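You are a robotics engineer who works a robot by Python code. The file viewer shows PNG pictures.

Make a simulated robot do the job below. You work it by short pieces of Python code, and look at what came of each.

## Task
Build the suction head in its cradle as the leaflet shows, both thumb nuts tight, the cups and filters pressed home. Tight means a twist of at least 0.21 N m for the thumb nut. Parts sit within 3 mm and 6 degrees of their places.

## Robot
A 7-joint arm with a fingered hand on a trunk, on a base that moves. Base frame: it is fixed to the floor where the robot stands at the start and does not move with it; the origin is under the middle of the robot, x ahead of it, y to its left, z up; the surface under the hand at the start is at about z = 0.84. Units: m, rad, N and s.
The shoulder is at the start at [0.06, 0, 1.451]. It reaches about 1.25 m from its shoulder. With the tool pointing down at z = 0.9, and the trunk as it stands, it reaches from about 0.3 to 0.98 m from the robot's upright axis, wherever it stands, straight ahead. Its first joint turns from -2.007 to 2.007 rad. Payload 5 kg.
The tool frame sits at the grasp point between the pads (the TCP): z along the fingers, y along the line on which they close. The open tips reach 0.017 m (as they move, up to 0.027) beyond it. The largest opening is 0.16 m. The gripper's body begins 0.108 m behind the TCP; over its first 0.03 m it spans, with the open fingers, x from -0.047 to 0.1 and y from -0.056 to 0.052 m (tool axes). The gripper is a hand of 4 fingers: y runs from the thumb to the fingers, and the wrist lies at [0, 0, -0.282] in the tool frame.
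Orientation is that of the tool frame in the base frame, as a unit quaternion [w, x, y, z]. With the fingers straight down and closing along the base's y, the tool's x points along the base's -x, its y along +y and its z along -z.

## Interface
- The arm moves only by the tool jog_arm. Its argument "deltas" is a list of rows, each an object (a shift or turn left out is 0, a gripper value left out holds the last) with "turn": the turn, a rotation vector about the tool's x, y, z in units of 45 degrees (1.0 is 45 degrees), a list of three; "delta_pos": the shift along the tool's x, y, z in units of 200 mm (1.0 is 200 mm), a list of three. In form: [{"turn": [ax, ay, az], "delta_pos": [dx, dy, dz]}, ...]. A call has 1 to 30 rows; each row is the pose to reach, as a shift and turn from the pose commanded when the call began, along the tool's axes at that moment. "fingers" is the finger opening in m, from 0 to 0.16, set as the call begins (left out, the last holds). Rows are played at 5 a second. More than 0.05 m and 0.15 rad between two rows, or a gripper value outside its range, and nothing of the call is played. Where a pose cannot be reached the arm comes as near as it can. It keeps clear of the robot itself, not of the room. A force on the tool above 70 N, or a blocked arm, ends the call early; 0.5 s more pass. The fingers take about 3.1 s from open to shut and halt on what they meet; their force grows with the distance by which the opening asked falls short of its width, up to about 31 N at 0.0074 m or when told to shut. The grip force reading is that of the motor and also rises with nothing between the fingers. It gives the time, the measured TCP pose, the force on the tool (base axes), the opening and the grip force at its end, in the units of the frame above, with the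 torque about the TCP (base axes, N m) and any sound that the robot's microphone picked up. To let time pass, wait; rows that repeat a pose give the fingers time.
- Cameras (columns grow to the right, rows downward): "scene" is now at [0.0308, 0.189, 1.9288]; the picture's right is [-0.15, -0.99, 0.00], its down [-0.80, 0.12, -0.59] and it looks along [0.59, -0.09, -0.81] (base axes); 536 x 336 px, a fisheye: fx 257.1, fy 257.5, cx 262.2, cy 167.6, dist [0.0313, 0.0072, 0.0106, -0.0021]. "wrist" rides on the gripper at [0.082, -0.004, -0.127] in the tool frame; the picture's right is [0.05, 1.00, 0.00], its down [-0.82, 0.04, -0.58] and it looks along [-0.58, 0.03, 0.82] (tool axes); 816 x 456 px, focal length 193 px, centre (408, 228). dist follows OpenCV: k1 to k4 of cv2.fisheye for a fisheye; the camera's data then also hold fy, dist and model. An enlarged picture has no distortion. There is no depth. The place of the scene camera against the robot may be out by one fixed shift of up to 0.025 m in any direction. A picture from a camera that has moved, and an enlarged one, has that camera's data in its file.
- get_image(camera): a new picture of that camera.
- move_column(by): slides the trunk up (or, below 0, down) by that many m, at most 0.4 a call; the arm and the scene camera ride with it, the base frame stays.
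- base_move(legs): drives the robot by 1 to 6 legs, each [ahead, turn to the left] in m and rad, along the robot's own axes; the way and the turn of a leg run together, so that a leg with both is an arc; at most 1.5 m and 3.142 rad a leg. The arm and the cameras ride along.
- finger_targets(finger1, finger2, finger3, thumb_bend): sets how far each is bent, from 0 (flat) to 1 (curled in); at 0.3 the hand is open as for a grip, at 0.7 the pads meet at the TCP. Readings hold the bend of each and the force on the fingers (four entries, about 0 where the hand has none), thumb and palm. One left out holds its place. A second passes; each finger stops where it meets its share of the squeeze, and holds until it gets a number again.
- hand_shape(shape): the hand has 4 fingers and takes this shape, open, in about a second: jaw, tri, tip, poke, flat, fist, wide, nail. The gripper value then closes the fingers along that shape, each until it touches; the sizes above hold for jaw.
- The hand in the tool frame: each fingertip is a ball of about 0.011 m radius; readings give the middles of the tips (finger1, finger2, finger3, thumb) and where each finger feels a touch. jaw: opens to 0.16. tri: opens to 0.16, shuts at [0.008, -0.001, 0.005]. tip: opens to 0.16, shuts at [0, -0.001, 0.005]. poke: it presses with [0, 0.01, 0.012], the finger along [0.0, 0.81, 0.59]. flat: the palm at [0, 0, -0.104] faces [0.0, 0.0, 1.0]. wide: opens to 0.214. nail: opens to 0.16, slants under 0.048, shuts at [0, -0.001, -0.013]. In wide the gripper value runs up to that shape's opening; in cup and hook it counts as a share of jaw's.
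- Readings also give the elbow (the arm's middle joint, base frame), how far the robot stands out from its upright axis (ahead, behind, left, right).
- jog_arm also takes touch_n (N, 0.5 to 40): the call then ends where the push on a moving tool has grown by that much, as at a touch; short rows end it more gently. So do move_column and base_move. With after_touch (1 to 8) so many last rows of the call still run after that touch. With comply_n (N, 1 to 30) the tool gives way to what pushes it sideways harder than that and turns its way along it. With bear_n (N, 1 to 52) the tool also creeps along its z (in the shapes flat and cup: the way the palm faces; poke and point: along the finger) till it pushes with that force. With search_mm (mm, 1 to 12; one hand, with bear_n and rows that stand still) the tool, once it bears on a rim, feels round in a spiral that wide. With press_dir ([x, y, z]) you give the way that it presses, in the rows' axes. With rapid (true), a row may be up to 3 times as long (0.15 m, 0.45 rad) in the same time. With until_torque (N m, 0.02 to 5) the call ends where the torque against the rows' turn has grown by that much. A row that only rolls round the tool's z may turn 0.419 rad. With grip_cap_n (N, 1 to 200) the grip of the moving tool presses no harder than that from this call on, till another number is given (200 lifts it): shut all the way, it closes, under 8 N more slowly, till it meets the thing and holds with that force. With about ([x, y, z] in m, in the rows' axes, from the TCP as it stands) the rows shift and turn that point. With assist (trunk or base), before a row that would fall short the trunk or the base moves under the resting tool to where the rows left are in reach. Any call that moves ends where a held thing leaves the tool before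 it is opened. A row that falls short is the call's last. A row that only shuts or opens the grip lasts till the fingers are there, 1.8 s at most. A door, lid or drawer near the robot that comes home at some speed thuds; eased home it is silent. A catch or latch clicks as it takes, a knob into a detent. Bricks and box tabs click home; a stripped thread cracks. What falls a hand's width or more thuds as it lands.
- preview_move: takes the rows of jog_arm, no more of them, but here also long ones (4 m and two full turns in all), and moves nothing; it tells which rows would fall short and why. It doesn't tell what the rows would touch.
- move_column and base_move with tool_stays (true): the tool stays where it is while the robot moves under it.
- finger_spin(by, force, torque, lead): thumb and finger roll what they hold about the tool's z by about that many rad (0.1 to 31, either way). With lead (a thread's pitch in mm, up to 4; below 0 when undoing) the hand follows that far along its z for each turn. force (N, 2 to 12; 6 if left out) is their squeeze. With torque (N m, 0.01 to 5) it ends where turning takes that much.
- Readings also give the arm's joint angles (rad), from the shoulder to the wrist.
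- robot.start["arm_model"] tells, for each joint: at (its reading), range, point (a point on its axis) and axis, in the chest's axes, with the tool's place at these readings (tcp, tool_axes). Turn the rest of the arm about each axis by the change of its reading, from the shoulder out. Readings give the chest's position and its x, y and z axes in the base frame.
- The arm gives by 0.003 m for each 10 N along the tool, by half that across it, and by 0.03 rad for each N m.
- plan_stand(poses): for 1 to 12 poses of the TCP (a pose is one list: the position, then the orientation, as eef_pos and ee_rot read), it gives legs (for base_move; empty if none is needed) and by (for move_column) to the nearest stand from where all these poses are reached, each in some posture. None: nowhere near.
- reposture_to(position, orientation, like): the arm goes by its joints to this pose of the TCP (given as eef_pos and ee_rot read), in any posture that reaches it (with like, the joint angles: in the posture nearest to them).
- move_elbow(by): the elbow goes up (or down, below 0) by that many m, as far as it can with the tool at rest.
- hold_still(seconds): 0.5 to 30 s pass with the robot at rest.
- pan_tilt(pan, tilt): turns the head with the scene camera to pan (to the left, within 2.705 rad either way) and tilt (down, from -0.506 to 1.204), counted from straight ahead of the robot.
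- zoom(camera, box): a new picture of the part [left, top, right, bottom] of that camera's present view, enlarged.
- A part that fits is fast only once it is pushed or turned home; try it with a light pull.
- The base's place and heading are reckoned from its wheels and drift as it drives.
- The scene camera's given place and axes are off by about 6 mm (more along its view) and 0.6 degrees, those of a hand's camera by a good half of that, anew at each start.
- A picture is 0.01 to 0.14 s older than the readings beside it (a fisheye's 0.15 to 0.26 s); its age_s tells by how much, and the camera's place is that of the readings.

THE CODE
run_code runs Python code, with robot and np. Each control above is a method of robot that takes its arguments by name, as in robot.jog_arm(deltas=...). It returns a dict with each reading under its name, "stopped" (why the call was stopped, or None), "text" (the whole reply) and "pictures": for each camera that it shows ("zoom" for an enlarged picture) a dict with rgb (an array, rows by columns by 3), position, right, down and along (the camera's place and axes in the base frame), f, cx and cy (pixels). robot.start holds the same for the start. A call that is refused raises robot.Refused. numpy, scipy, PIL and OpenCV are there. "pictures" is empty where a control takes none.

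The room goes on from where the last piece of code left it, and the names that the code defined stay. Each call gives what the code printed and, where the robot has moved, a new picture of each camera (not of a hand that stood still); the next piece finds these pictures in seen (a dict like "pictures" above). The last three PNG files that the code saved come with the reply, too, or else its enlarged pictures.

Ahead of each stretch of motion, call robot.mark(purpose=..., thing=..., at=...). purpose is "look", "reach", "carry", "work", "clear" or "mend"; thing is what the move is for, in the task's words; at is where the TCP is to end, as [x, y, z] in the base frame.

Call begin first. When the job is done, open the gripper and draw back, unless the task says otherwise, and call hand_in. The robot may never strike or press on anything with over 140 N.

Request:
begin()

```text
The code runs in /workdir/runs/start0.
t: 0.0
eef_pos: [0.5605, -0.2325, 1.0729]
ee_rot: [0.0, 0.0, 1.0, 0.0]
contact_force: [0.4, 0.3, -0.2]
torque: [0.0, -0.02, 0.02]
gripper_width: 0.16
gripper_force: 0.0
shape: jaw
bend: [0.3, 0.3, 0.3, 0.3]
finger forces: [0.0, 0.0, 0.1, 0.1, 0.1, 0.1]
fingertips: [[0.0303, 0.0899, 0.0073], [0.0004, 0.0893, 0.0086], [-0.0304, 0.09, 0.0075], [-0.0002, -0.0925, 0.004]]
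joint angles: [0.511, 0.766, 0.089, 2.082, -0.208, 0.302, -1.819]
elbow: [0.3886, -0.1793, 1.7809]
trunk travel left (down, up): [-0.806, 0.184]
robot x, y, heading: [0.0029, -0.0007, -0.004]
stands out: [0.621, 0.31, 0.35, 0.35]
chest position: [-0.0004, 0.0005, 1.4509]
chest axes: [[1.0, 0.0, -0.0001], [0.0, 1.0, 0.0], [0.0001, 0.0, 1.0]]
head pan, tilt: [-0.154, 0.935]
at 0 s; pictures: scene, wrist
```

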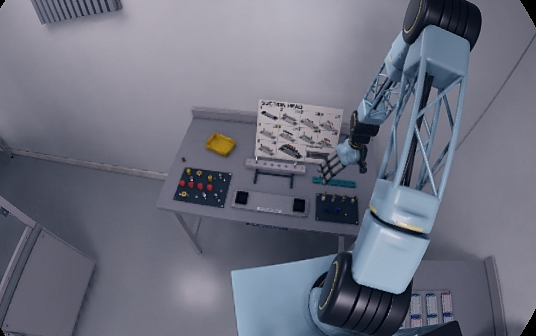

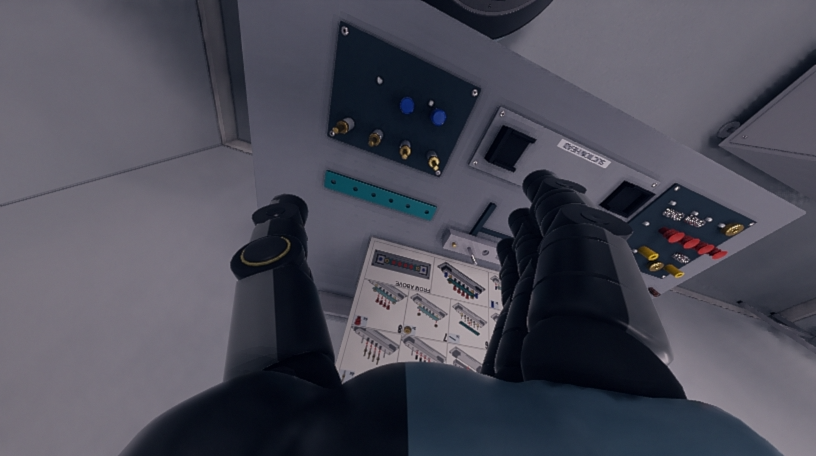

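```python
from PIL import Image
def save(p,name,scale=1):
    im=Image.fromarray(p['rgb'])
    if scale!=1: im=im.resize((int(im.width*scale),int(im.height*scale)),Image.LANCZOS)
    im.save(name)
r=robot.zoom(camera='scene',box=[250,95,350,170]); p=r['pictures']['zoom']; print(p['rgb'].shape,{k:v for k,v in p.items() if k!='rgb'}); save(p,'a.png')
r=robot.zoom(camera='scene',box=[165,130,265,215]); p=r['pictures']['zoom']; save(p,'b.png')
r=robot.zoom(camera='scene',box=[230,140,370,230]); p=r['pictures']['zoom']; save(p,'c.png')
print(robot.start.keys()); print(robot.start['arm_model'])
```

```text
(536, 536, 3) {'position': array([0.0308, 0.189 , 1.9288]), 'right': array([-0.1538, -0.9881,  0.    ]), 'down': array([-0.7958,  0.1239, -0.5927]), 'along': array([ 0.5857, -0.0911, -0.8054]), 'f': 1301.0, 'cx': 63.2, 'cy': 456.3, 'age_s': 0.189}
dict_keys(['stopped', 'text', 't', 'eef_pos', 'ee_rot', 'contact_force', 'torque', 'gripper_width', 'gripper_force', 'shape', 'bend', 'finger forces', 'fingertips', 'joint angles', 'elbow', 'trunk travel left (down, up)', 'robot x, y, heading', 'stands out', 'chest position', 'chest axes', 'head pan, tilt', 'pictures', 'arm_model'])
{'at': [0.51191, 0.76568, 0.08954, 2.08131, -0.20822, 0.30264, -1.81898], 'range': [[-1.95477, 1.95477], [-0.31416, 2.70526], [-2.56563, 2.56563], [0.03491, 2.56563], [-2.86234, 2.86234], [-2.00713, 2.00713], [-3.00197, 3.00197]], 'point': [[0.0599, 0.0001, -0.0999], [0.0599, 0.0001, 0.0001], [0.1504, -0.0508, 0.108], [0.3904, -0.1812, 0.3302], [0.47, -0.2106, 0.202], [0.5606, -0.2334, -0.0971], [0.5606, -0.2334, -0.1671]], 'axis': [[0.0001, 0.0, -1.0], [0.4898, 0.8718, 0.0], [0.6042, -0.3394, 0.7209], [0.4317, 0.8999, 0.0619], [0.2892, -0.073, -0.9545], [0.2457, 0.9693, 0.0003], [0.0003, 0.0002, -1.0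]], 'slides': [False, False, False, False, False, False, False], 'tcp': [0.5607, -0.2334, -0.3788], 'tool_axes': [[-1.0, 0.0001, -0.0003], [0.0001, 1.0, 0.0002], [0.0003, 0.0002, -1.0]]}
at 0 s; pictures: a.png, b.png, c.png
```

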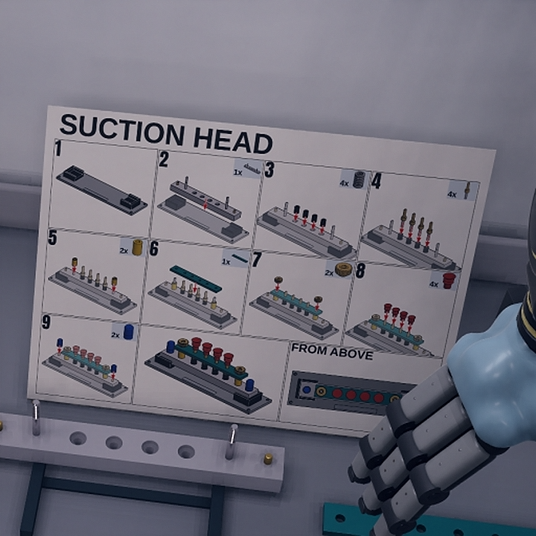

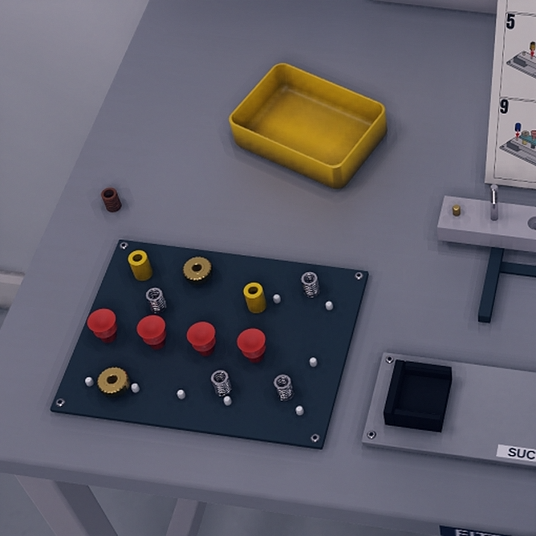

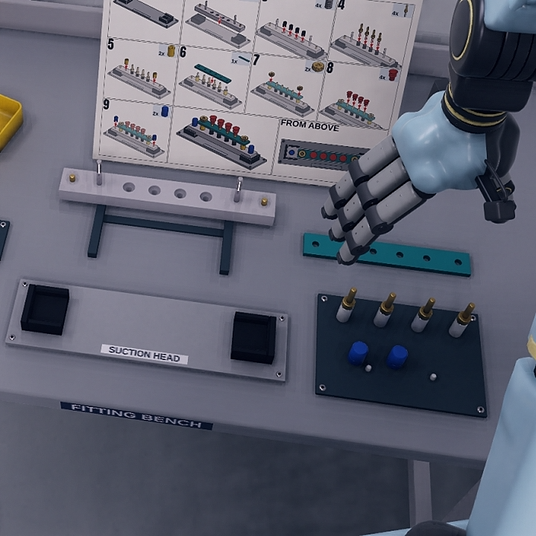

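```python
def Z(box,name,cam='scene',scale=1.6):
    r=robot.zoom(camera=cam,box=box); p=r['pictures']['zoom']; save(p,name,scale); return p
Z([255,104,305,154],'a.png',scale=2);Z([297,108,345,156],'b.png',scale=2);Z([272,132,328,166],'c.png',scale=2)
```

```text
at 0 s; pictures: a.png, b.png, c.png
```

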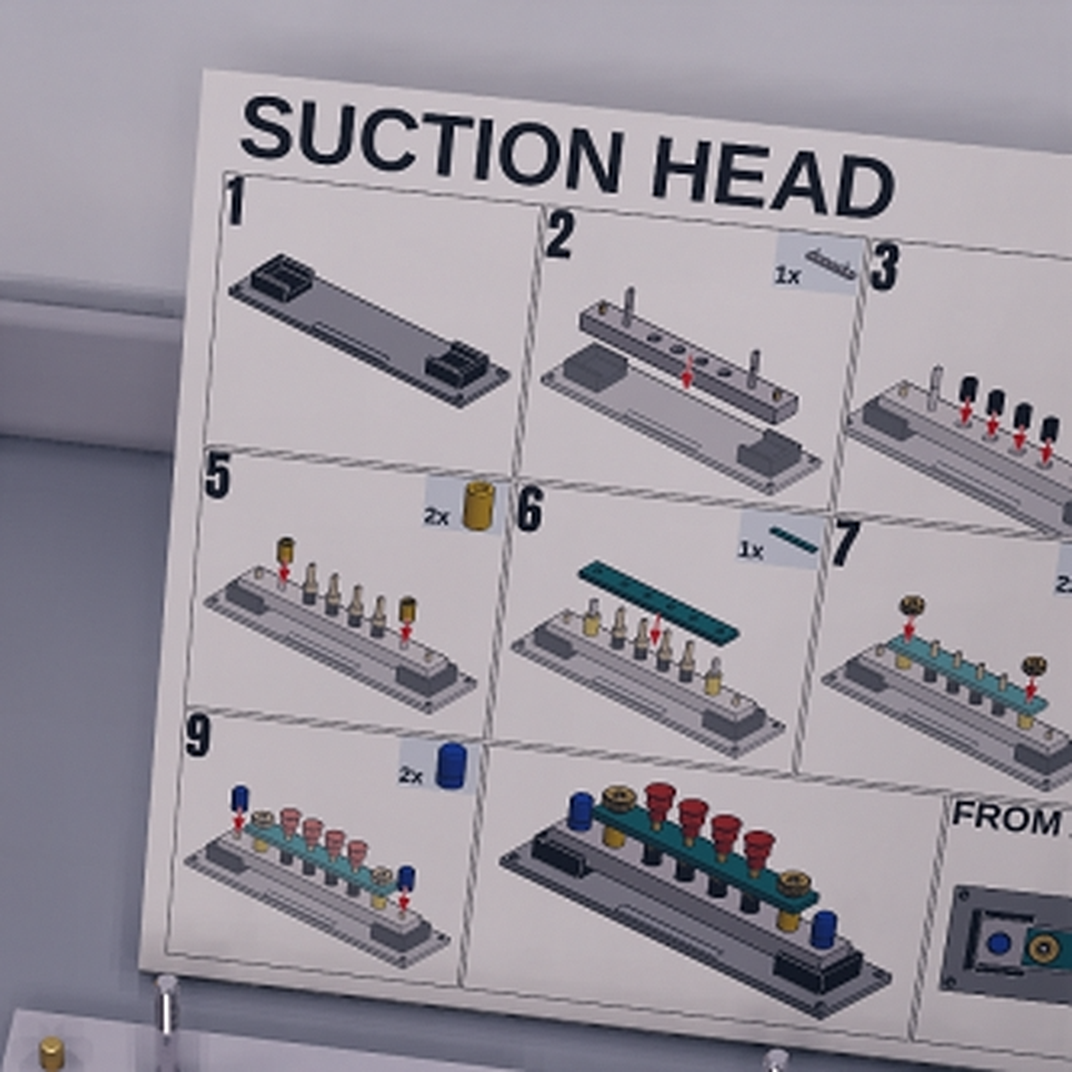

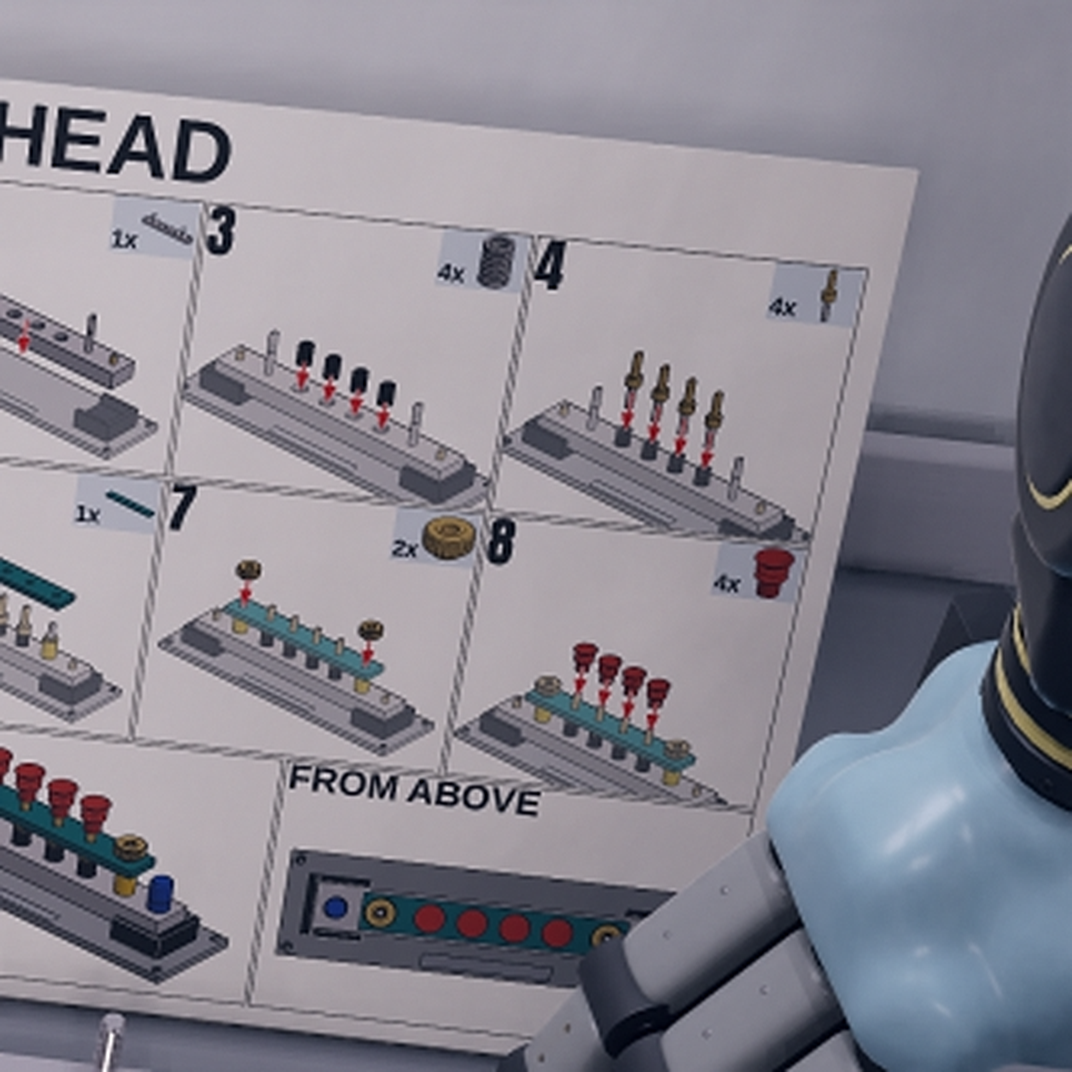

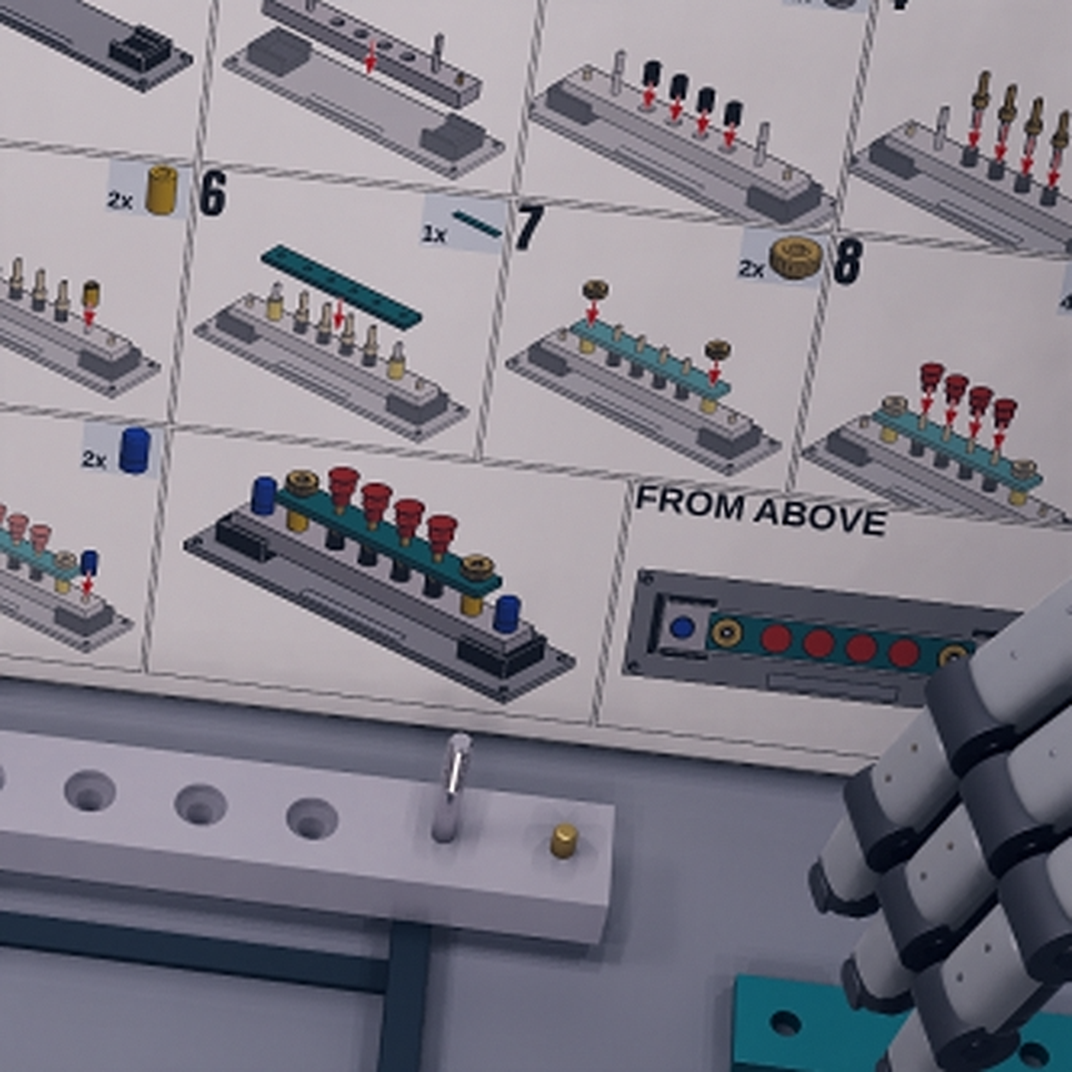

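```python
Z([170,162,235,212],'a.png',scale=2);Z([308,172,364,228],'b.png',scale=2);Z([228,150,312,220],'c.png',scale=2)
```

```text
at 0 s; pictures: a.png, b.png, c.png
```

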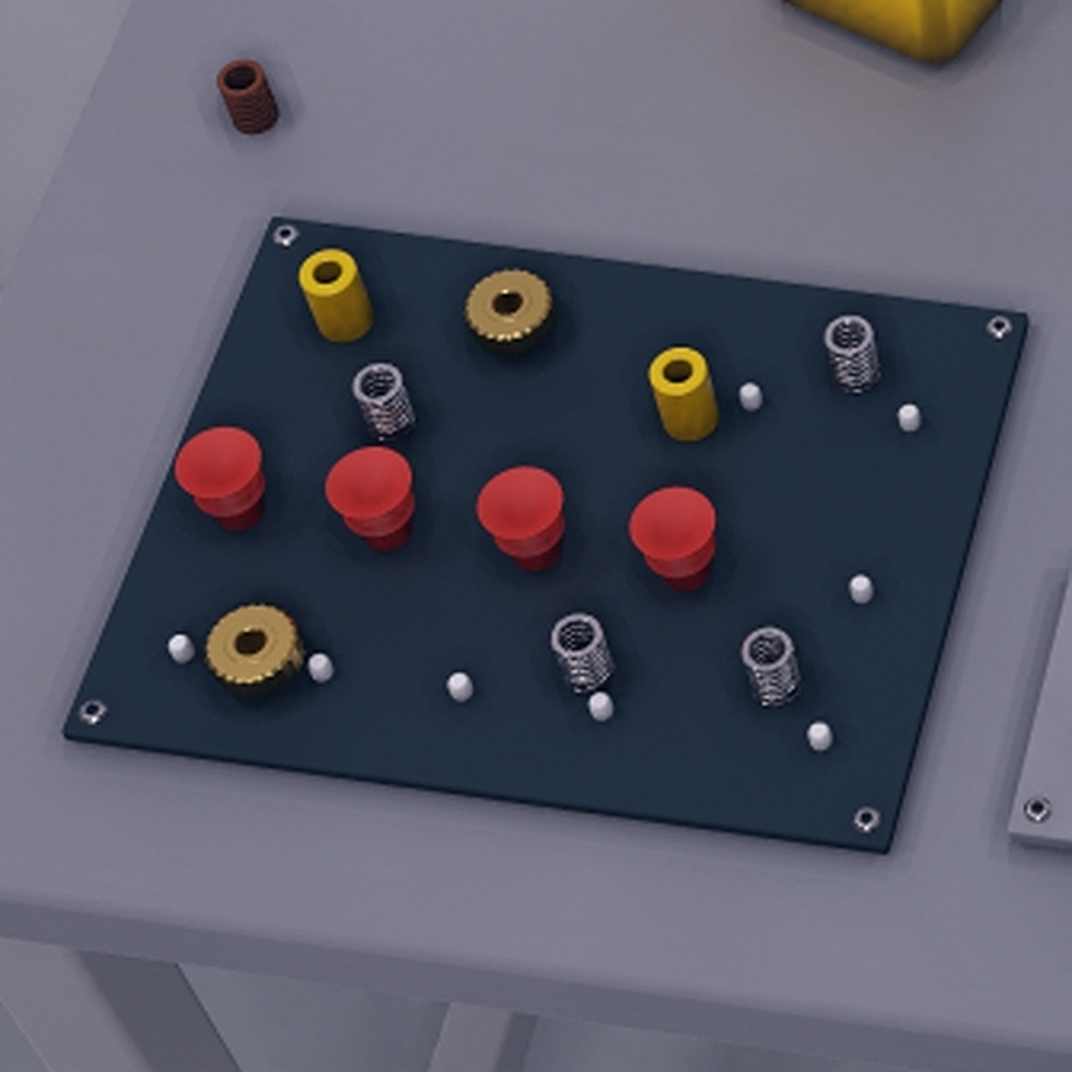

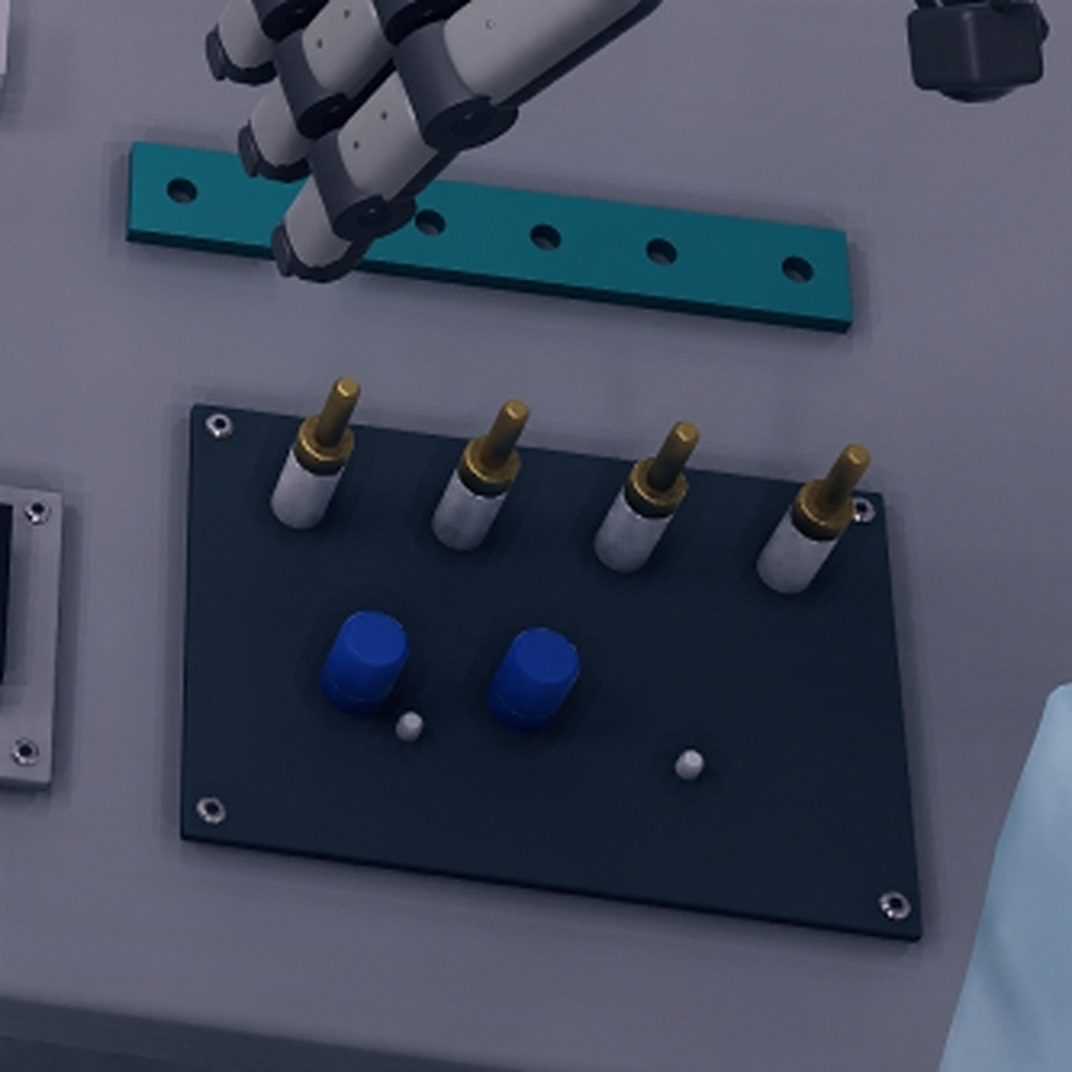

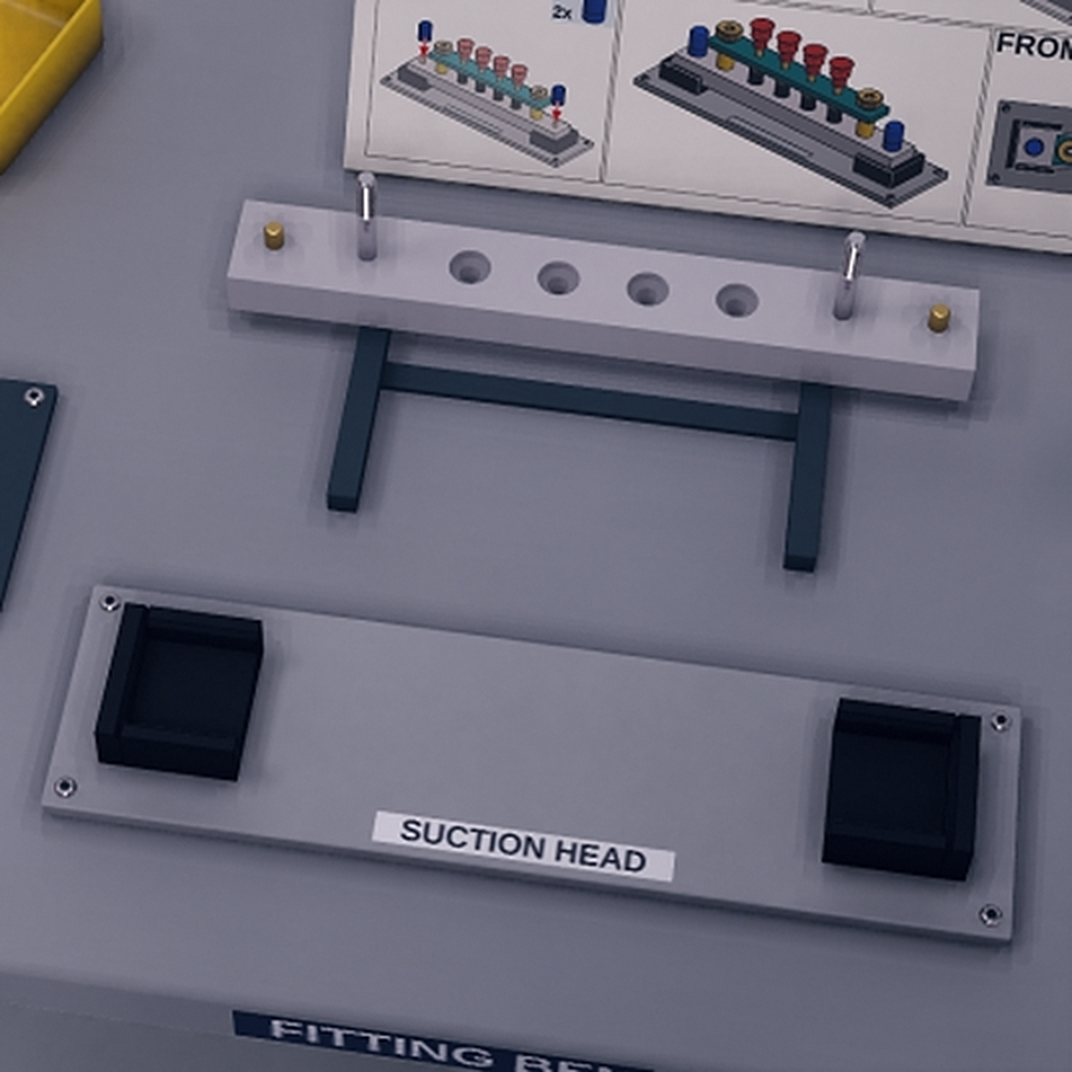

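```python
Z([310,10,490,230],'a.png','wrist',scale=1.4);Z([620,170,770,310],'b.png','wrist',scale=1.4);Z([430,90,680,290],'c.png','wrist',scale=1.4)
for k,v in robot.start['pictures'].items(): print(k,{a:b for a,b in v.items() if a!='rgb'})
```

```text
scene {'position': array([0.0308, 0.189 , 1.9288]), 'right': array([-0.1538, -0.9881,  0.    ]), 'down': array([-0.7958,  0.1239, -0.5927]), 'along': array([ 0.5857, -0.0911, -0.8054]), 'f': 257.1, 'cx': 262.2, 'cy': 167.6, 'fy': 257.5, 'dist': array([ 0.0313,  0.0072,  0.0106, -0.0021]), 'model': 'fisheye', 'age_s': 0.189}
wrist {'position': array([ 0.4793, -0.236 ,  1.1989]), 'right': array([-5.240e-02,  9.987e-01,  3.000e-04]), 'down': array([0.8145, 0.0425, 0.5786]), 'along': array([ 0.5778,  0.0305, -0.8156]), 'f': 192.9, 'cx': 408.0, 'cy': 228.0, 'age_s': 0.076}
at 0 s; pictures: a.png, b.png, c.png
```

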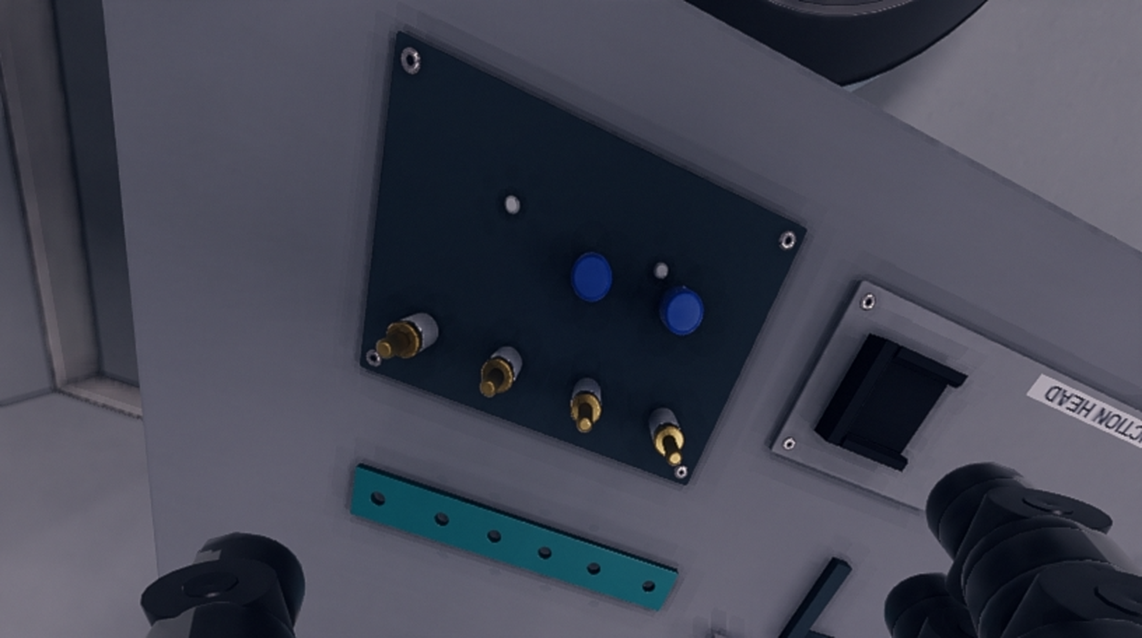

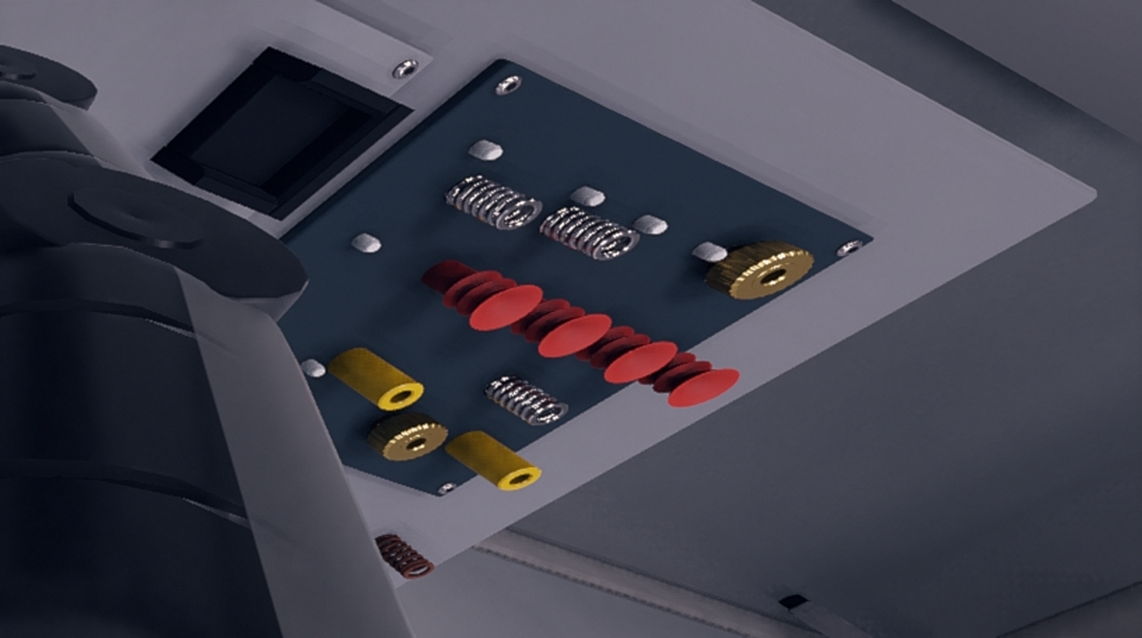

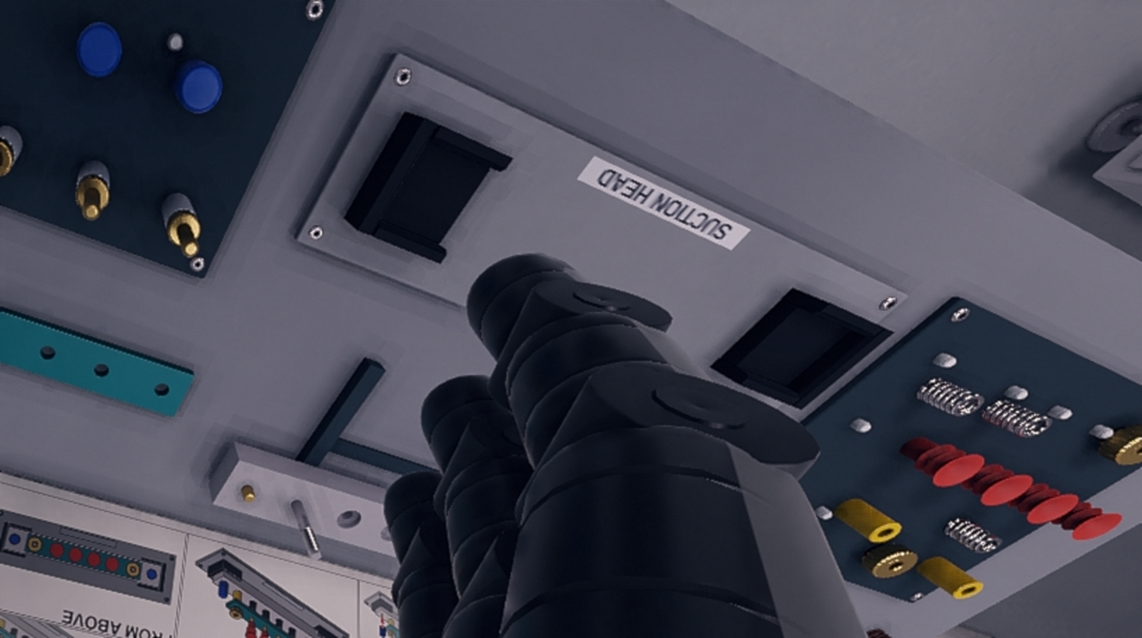

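```python
import cv2, pickle, json
from scipy.spatial.transform import Rotation as Rot
from scipy.optimize import least_squares
from PIL import ImageDraw
np.set_printoptions(precision=4,suppress=True,linewidth=160)
def q2R(q): return Rot.from_quat([q[1],q[2],q[3],q[0]]).as_matrix()
def R2q(R):
    q=Rot.from_matrix(R).as_quat(); return [q[3],q[0],q[1],q[2]]
def camR(p): return np.array([p['right'],p['down'],p['along']]).T
def ray0(p,u,v):
    d=camR(p)@np.array([(u-p['cx'])/p['f'],(v-p['cy'])/p['f'],1.]); return d/np.linalg.norm(d)
def onz0(p,u,v,z):
    d=ray0(p,u,v); o=np.array(p['position']); return o+d*(z-o[2])/d[2]
print(robot.start['eef_pos'],robot.start['ee_rot'])
for b in ([250,95,350,170],[250,100,300,150],[250,100,330,150],[20,20,109,109],[230,130,290,190]):
    p=robot.zoom(camera='scene',box=b)['pictures']['zoom']; print(b,p['rgb'].shape,p['f'],p['cx'],p['cy'],p['along'])
for b in ([340,190,476,266],[300,100,436,176],[300,100,350,150]):
    p=robot.zoom(camera='wrist',box=b)['pictures']['zoom']; print(b,p['rgb'].shape,p['f'],p['cx'],p['cy'],p['along'],p['position'])
import inspect
print([m for m in dir(robot) if not m.startswith('_')])
```

```text
[0.5605, -0.2325, 1.0729] [0.0, 0.0, 1.0, 0.0]
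[250, 95, 350, 170] (536, 536, 3) 1301.0 63.2 456.3 [ 0.5857 -0.0911 -0.8054]
[250, 100, 300, 150] (536, 536, 3) 1999.5 164.9 606.3 [ 0.5857 -0.0911 -0.8054]
[250, 100, 330, 150] (536, 536, 3) 1656.3 79.8 551.4 [ 0.5857 -0.0911 -0.8054]
[20, 20, 109, 109] (536, 536, 3) 672.6 992.9 657.1 [ 0.5857 -0.0911 -0.8054]
[230, 130, 290, 190] (536, 536, 3) 1999.5 285.2 328.2 [ 0.5857 -0.0911 -0.8054]
[340, 190, 476, 266] (456, 816, 3) 1157.5 408.0 228.0 [ 0.5778  0.0305 -0.8156] [ 0.4793 -0.236   1.1989]
[300, 100, 436, 176] (456, 816, 3) 1157.5 648.0 768.0 [ 0.5778  0.0305 -0.8156] [ 0.4793 -0.236   1.1989]
[300, 100, 350, 150] (456, 816, 3) 1759.4 1165.0 1167.4 [ 0.5778  0.0305 -0.8156] [ 0.4793 -0.236   1.1989]
['Refused', 'start']
at 0 s; pictures: 019_zoom.png, 020_zoom.png, 021_zoom.png
```

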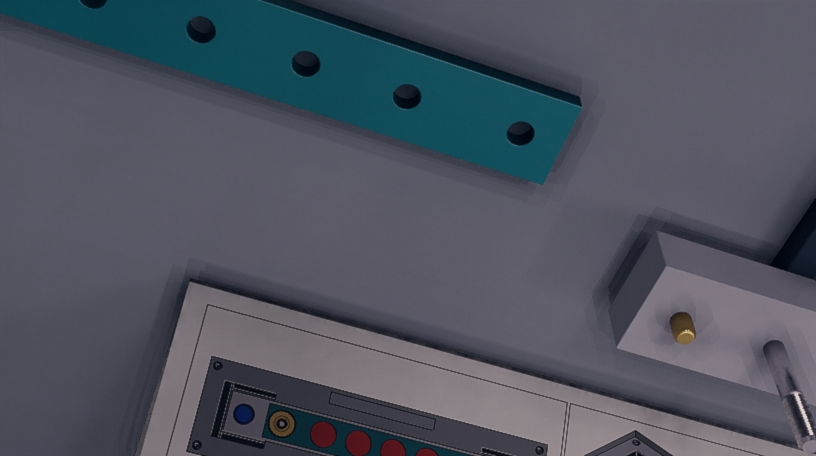

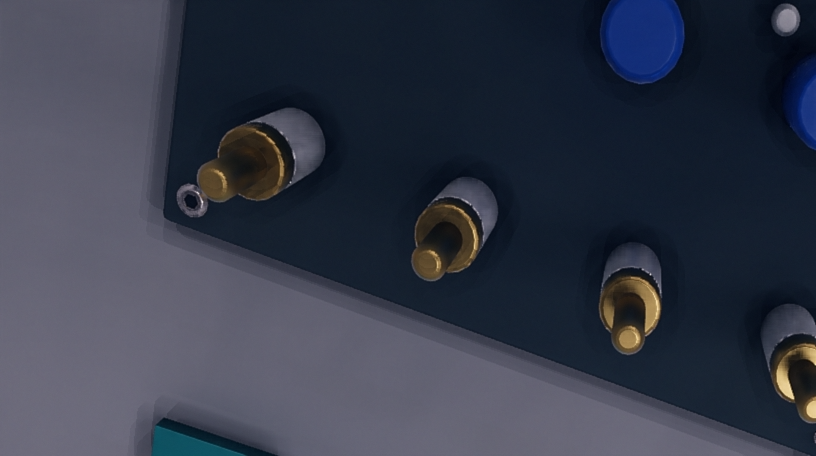

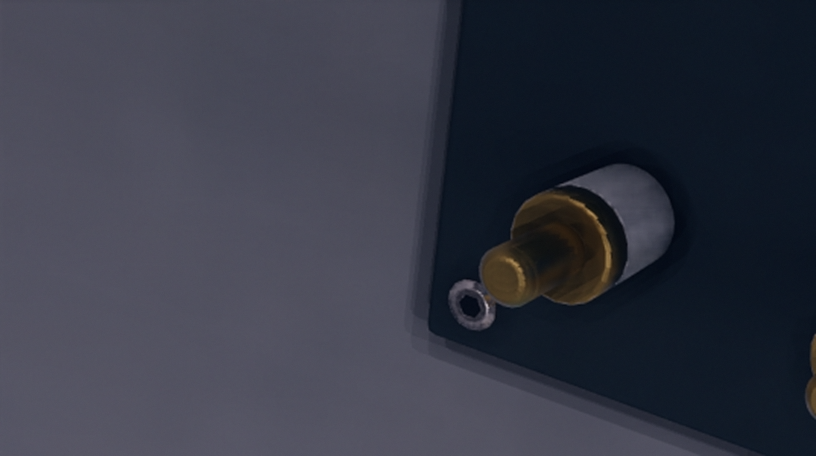

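```python
import time
def stitch(tiles,f):
    ext=[]
    for p in tiles:
        h,w=p['rgb'].shape[:2]; s=f/p['f']
        ext.append([(0-p['cx'])*s,(0-p['cy'])*s,(w-p['cx'])*s,(h-p['cy'])*s])
    ext=np.array(ext); x0,y0=np.floor(ext[:,:2].min(0)); x1,y1=np.ceil(ext[:,2:].max(0))
    W,H=int(x1-x0),int(y1-y0); out=np.zeros((H,W,3),np.uint8)
    for p in tiles:
        s=f/p['f']
        # continuous coords: pixel index i has centre i+0.5
        M=np.array([[s,0,(0.5-p['cx'])*s-x0-0.5],[0,s,(0.5-p['cy'])*s-y0-0.5]])
        im=cv2.warpAffine(p['rgb'],M,(W,H),flags=cv2.INTER_CUBIC,borderMode=cv2.BORDER_REPLICATE)
        m=cv2.warpAffine(np.ones(p['rgb'].shape[:2],np.uint8),M,(W,H),flags=cv2.INTER_NEAREST)>0
        out[m]=im[m]
    q={k:tiles[0][k] for k in('position','right','down','along')}; q.update(rgb=out,f=f,cx=-x0,cy=-y0); return q
V={}
last=robot.start
def wmosaic(name,box=(0,0,816,456),k=6):
    tw,th=816/k,456/k; T=[]
    nx=int(np.ceil((box[2]-box[0])/tw-1e-6)); ny=int(np.ceil((box[3]-box[1])/th-1e-6))
    for j in range(ny):
        for i in range(nx):
            l=min(box[0]+i*tw,816-tw); t=min(box[1]+j*th,456-th)
            T.append(robot.zoom(camera='wrist',box=[l,t,l+tw,t+th])['pictures']['zoom'])
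    q=stitch(T,T[0]['f']); q.update(cam='wrist',P=np.array(last['eef_pos']),R=q2R(last['ee_rot']),tips=np.array(last['fingertips']),joints=last['joint angles']); V[name]=q; return q
def smosaic(name,box,step=56):
    T=[]
    for t in np.arange(box[1],box[3],step):
        for l in np.arange(box[0],box[2],step):
            T.append(robot.zoom(camera='scene',box=[float(l-3),float(t-3),float(l+step+3),float(t+step+3)])['pictures']['zoom'])
    q=stitch(T,1700.); q.update(cam='scene',P=np.array(last['eef_pos']),R=q2R(last['ee_rot']),tips=np.array(last['fingertips'])); V[name]=q; return q
t0=time.time(); s0=smosaic('s0',[168,120,380,230]); print(time.time()-t0,s0['rgb'].shape)
t0=time.time(); w0=wmosaic('w0',(272,0,816,380)); print(time.time()-t0,w0['rgb'].shape)
save(s0,'a.png'); save(w0,'b.png',0.5)
```

```text
9.920872926712036 (903, 1666, 3)
28.03946876525879 (2280, 3264, 3)
at 0 s; pictures: a.png, b.png
```

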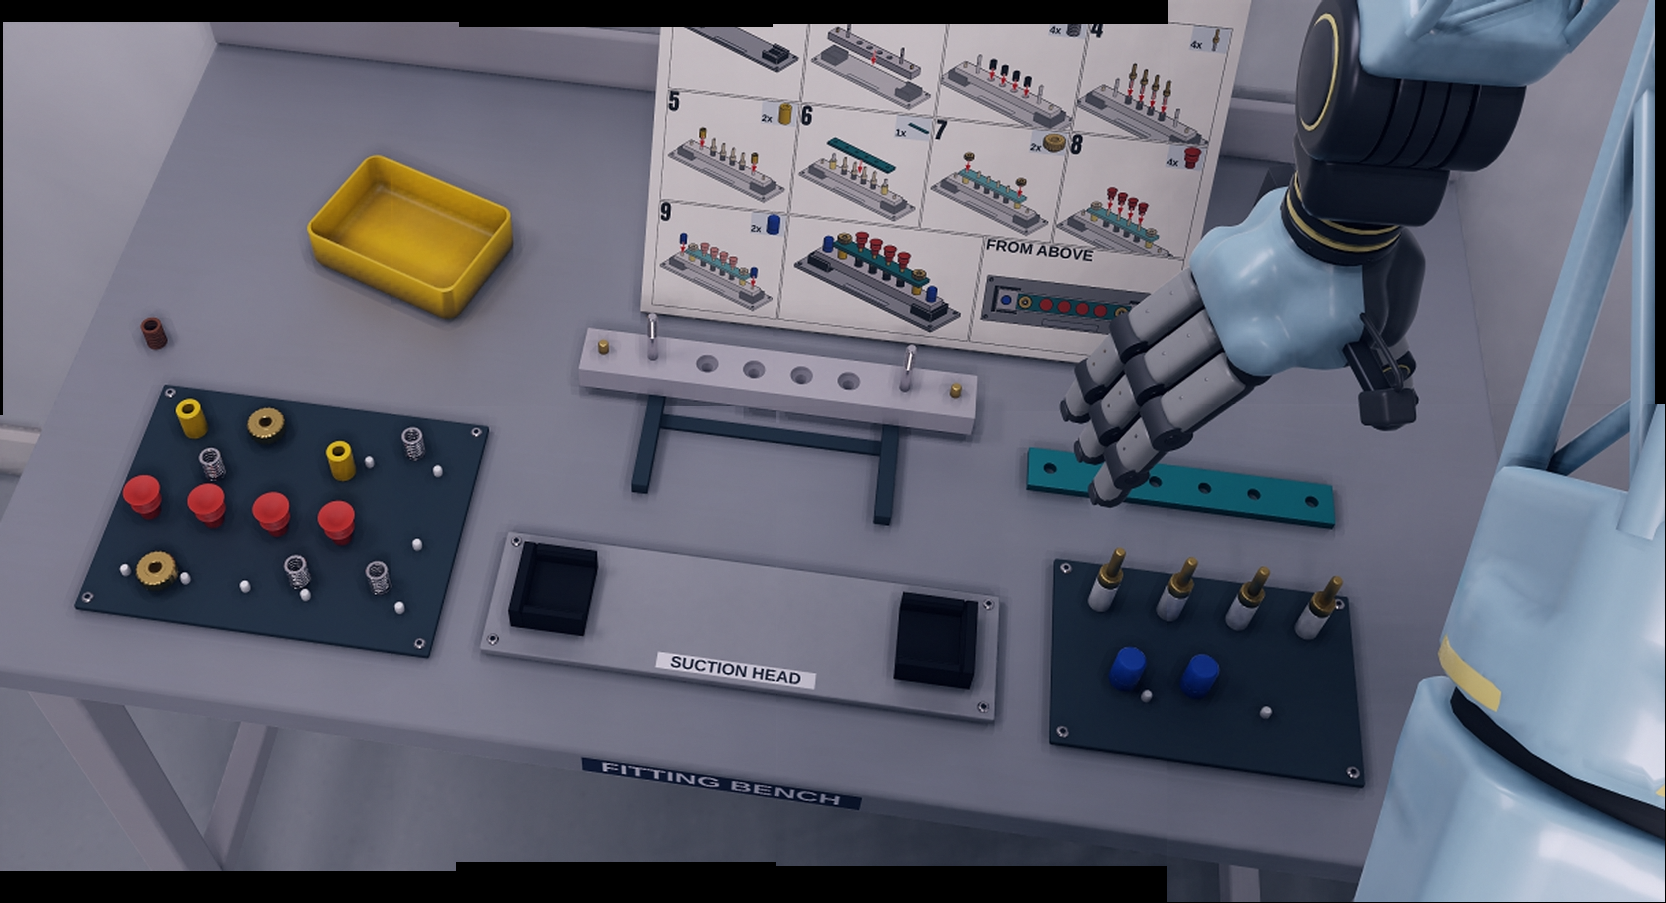

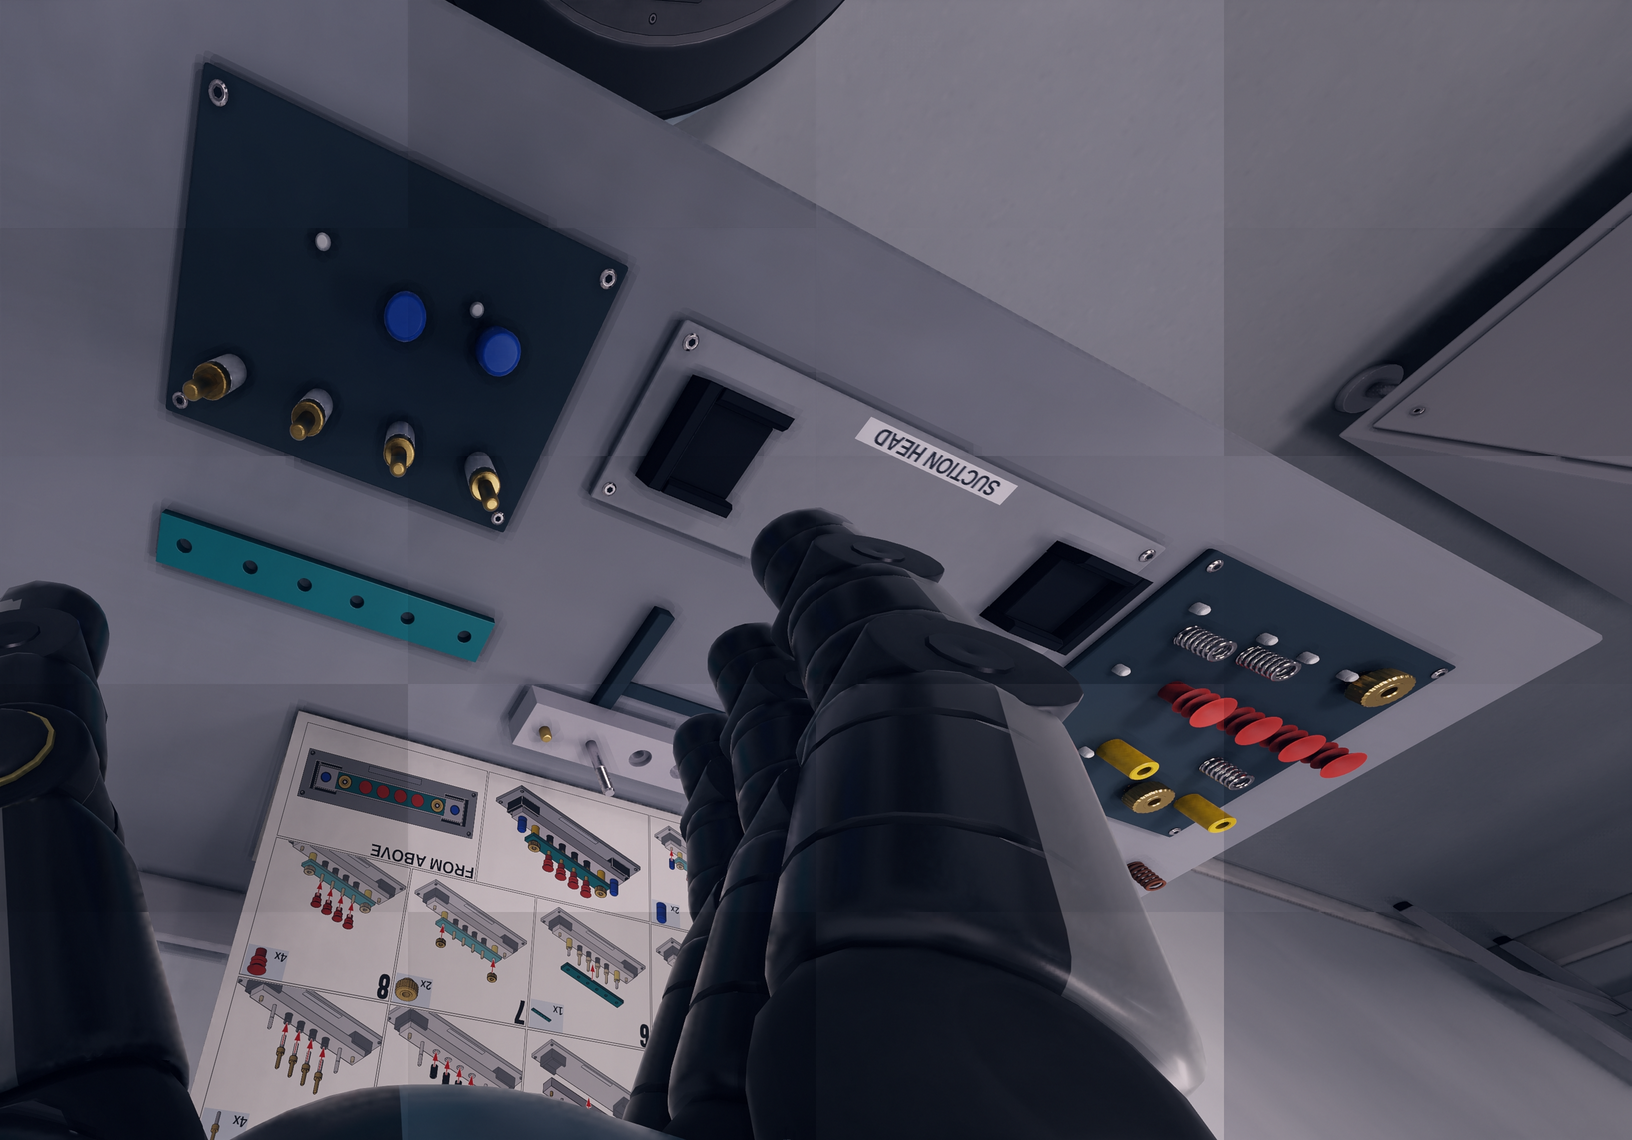

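```python
OBS={}  # (view,name)->(u,v)
def sheet(view,pts,name='a.png',half=20,cell=240,cols=6,gain=1.0):
    im=V[view]['rgb']; n=len(pts); rows=(n+cols-1)//cols
    out=Image.new('RGB',(cols*cell,rows*cell))
    for i,(k,(u,v)) in enumerate(pts.items()):
        s=cell/(2*half)
        M=np.array([[s,0,(0.5-u)*s+cell/2-0.5],[0,s,(0.5-v)*s+cell/2-0.5]])
        c=cv2.warpAffine(im,M,(cell,cell),flags=cv2.INTER_CUBIC)
        c=(255*(c/255.)**(1/gain)).astype(np.uint8)
        c=Image.fromarray(c); d=ImageDraw.Draw(c)
        m=cell/2
        d.line([m-5,m,m+5,m],fill=(0,255,0)); d.line([m,m-5,m,m+5],fill=(0,255,0))
        d.text((3,3),f'{k} {u:.1f},{v:.1f}',fill=(255,255,0)); d.rectangle([0,0,cell-1,cell-1],outline=(90,90,90))
        out.paste(c,((i%cols)*cell,(i//cols)*cell))
    out.save(name)
def symc(view,u,v,r,srch=4):
    # centre of point symmetry
    g=cv2.cvtColor(V[view]['rgb'][max(int(v)-4*r-20,0):int(v)+4*r+20,max(int(u)-4*r-20,0):int(u)+4*r+20],cv2.COLOR_RGB2GRAY).astype(np.float32)
    ox,oy=max(int(u)-4*r-20,0),max(int(v)-4*r-20,0)
    g=np.log(cv2.GaussianBlur(g,(0,0),0.7)+10)
    yy,xx=np.mgrid[-r:r+1,-r:r+1]; m=(xx**2+yy**2<=r*r)
    best=None; c=np.array([u,v],float)
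    for st,rg in((1,srch),(0.2,1)):
        res=[]
        for dy in np.arange(-rg,rg+1e-6,st):
            for dx in np.arange(-rg,rg+1e-6,st):
                a=cv2.getRectSubPix(g,(2*r+1,2*r+1),(float(c[0]+dx-ox-0.5),float(c[1]+dy-oy-0.5)))
                b=a[::-1,::-1]; a=a[m]-a[m].mean(); b=b[m]-b[m].mean()
                res.append(((a*b).sum()/((a*a).sum()+1e-6),dx,dy))
        s,dx,dy=max(res); c=c+[dx,dy]
    return tuple(c)
sp=dict(R_fl=(1065,568),R_fr=(1339,604),R_nl=(1062,731),R_nr=(1353,772),C_fl=(516,541),C_fr=(988,604),C_nl=(492,639),C_nr=(983,707),L_fl=(170,392),L_fr=(476,432),L_nl=(87,597),L_nr=(419,643),P1=(1050,467),P3=(1156,481),P4=(1204,488),P5=(1254,494),P6=(1311,501))
sp={k:symc('s0',u,v,8,2) for k,(u,v) in sp.items()}
wp=dict(R_nr=(218,92),R_nl=(608,278),R_fr=(180,400),R_fl=(498,518),C_nr=(691,342),C_fr=(610,489),C_nl=(1147,555),L_nr=(1214,566),L_nl=(1440,673),L_fl=(1175,832),P6=(184,545),P5=(250,567),P4=(304,584),P3=(357,602),P2=(407,618),P1=(464,636))
wp={k:symc('w0',2*u,2*v,20 if k[0]=='P' else 12,3) for k,(u,v) in wp.items()}
sheet('s0',sp,'a.png',half=12,gain=1.4); sheet('w0',wp,'b.png',half=30,gain=1.4)
```

```text
at 0 s; pictures: a.png, b.png
```

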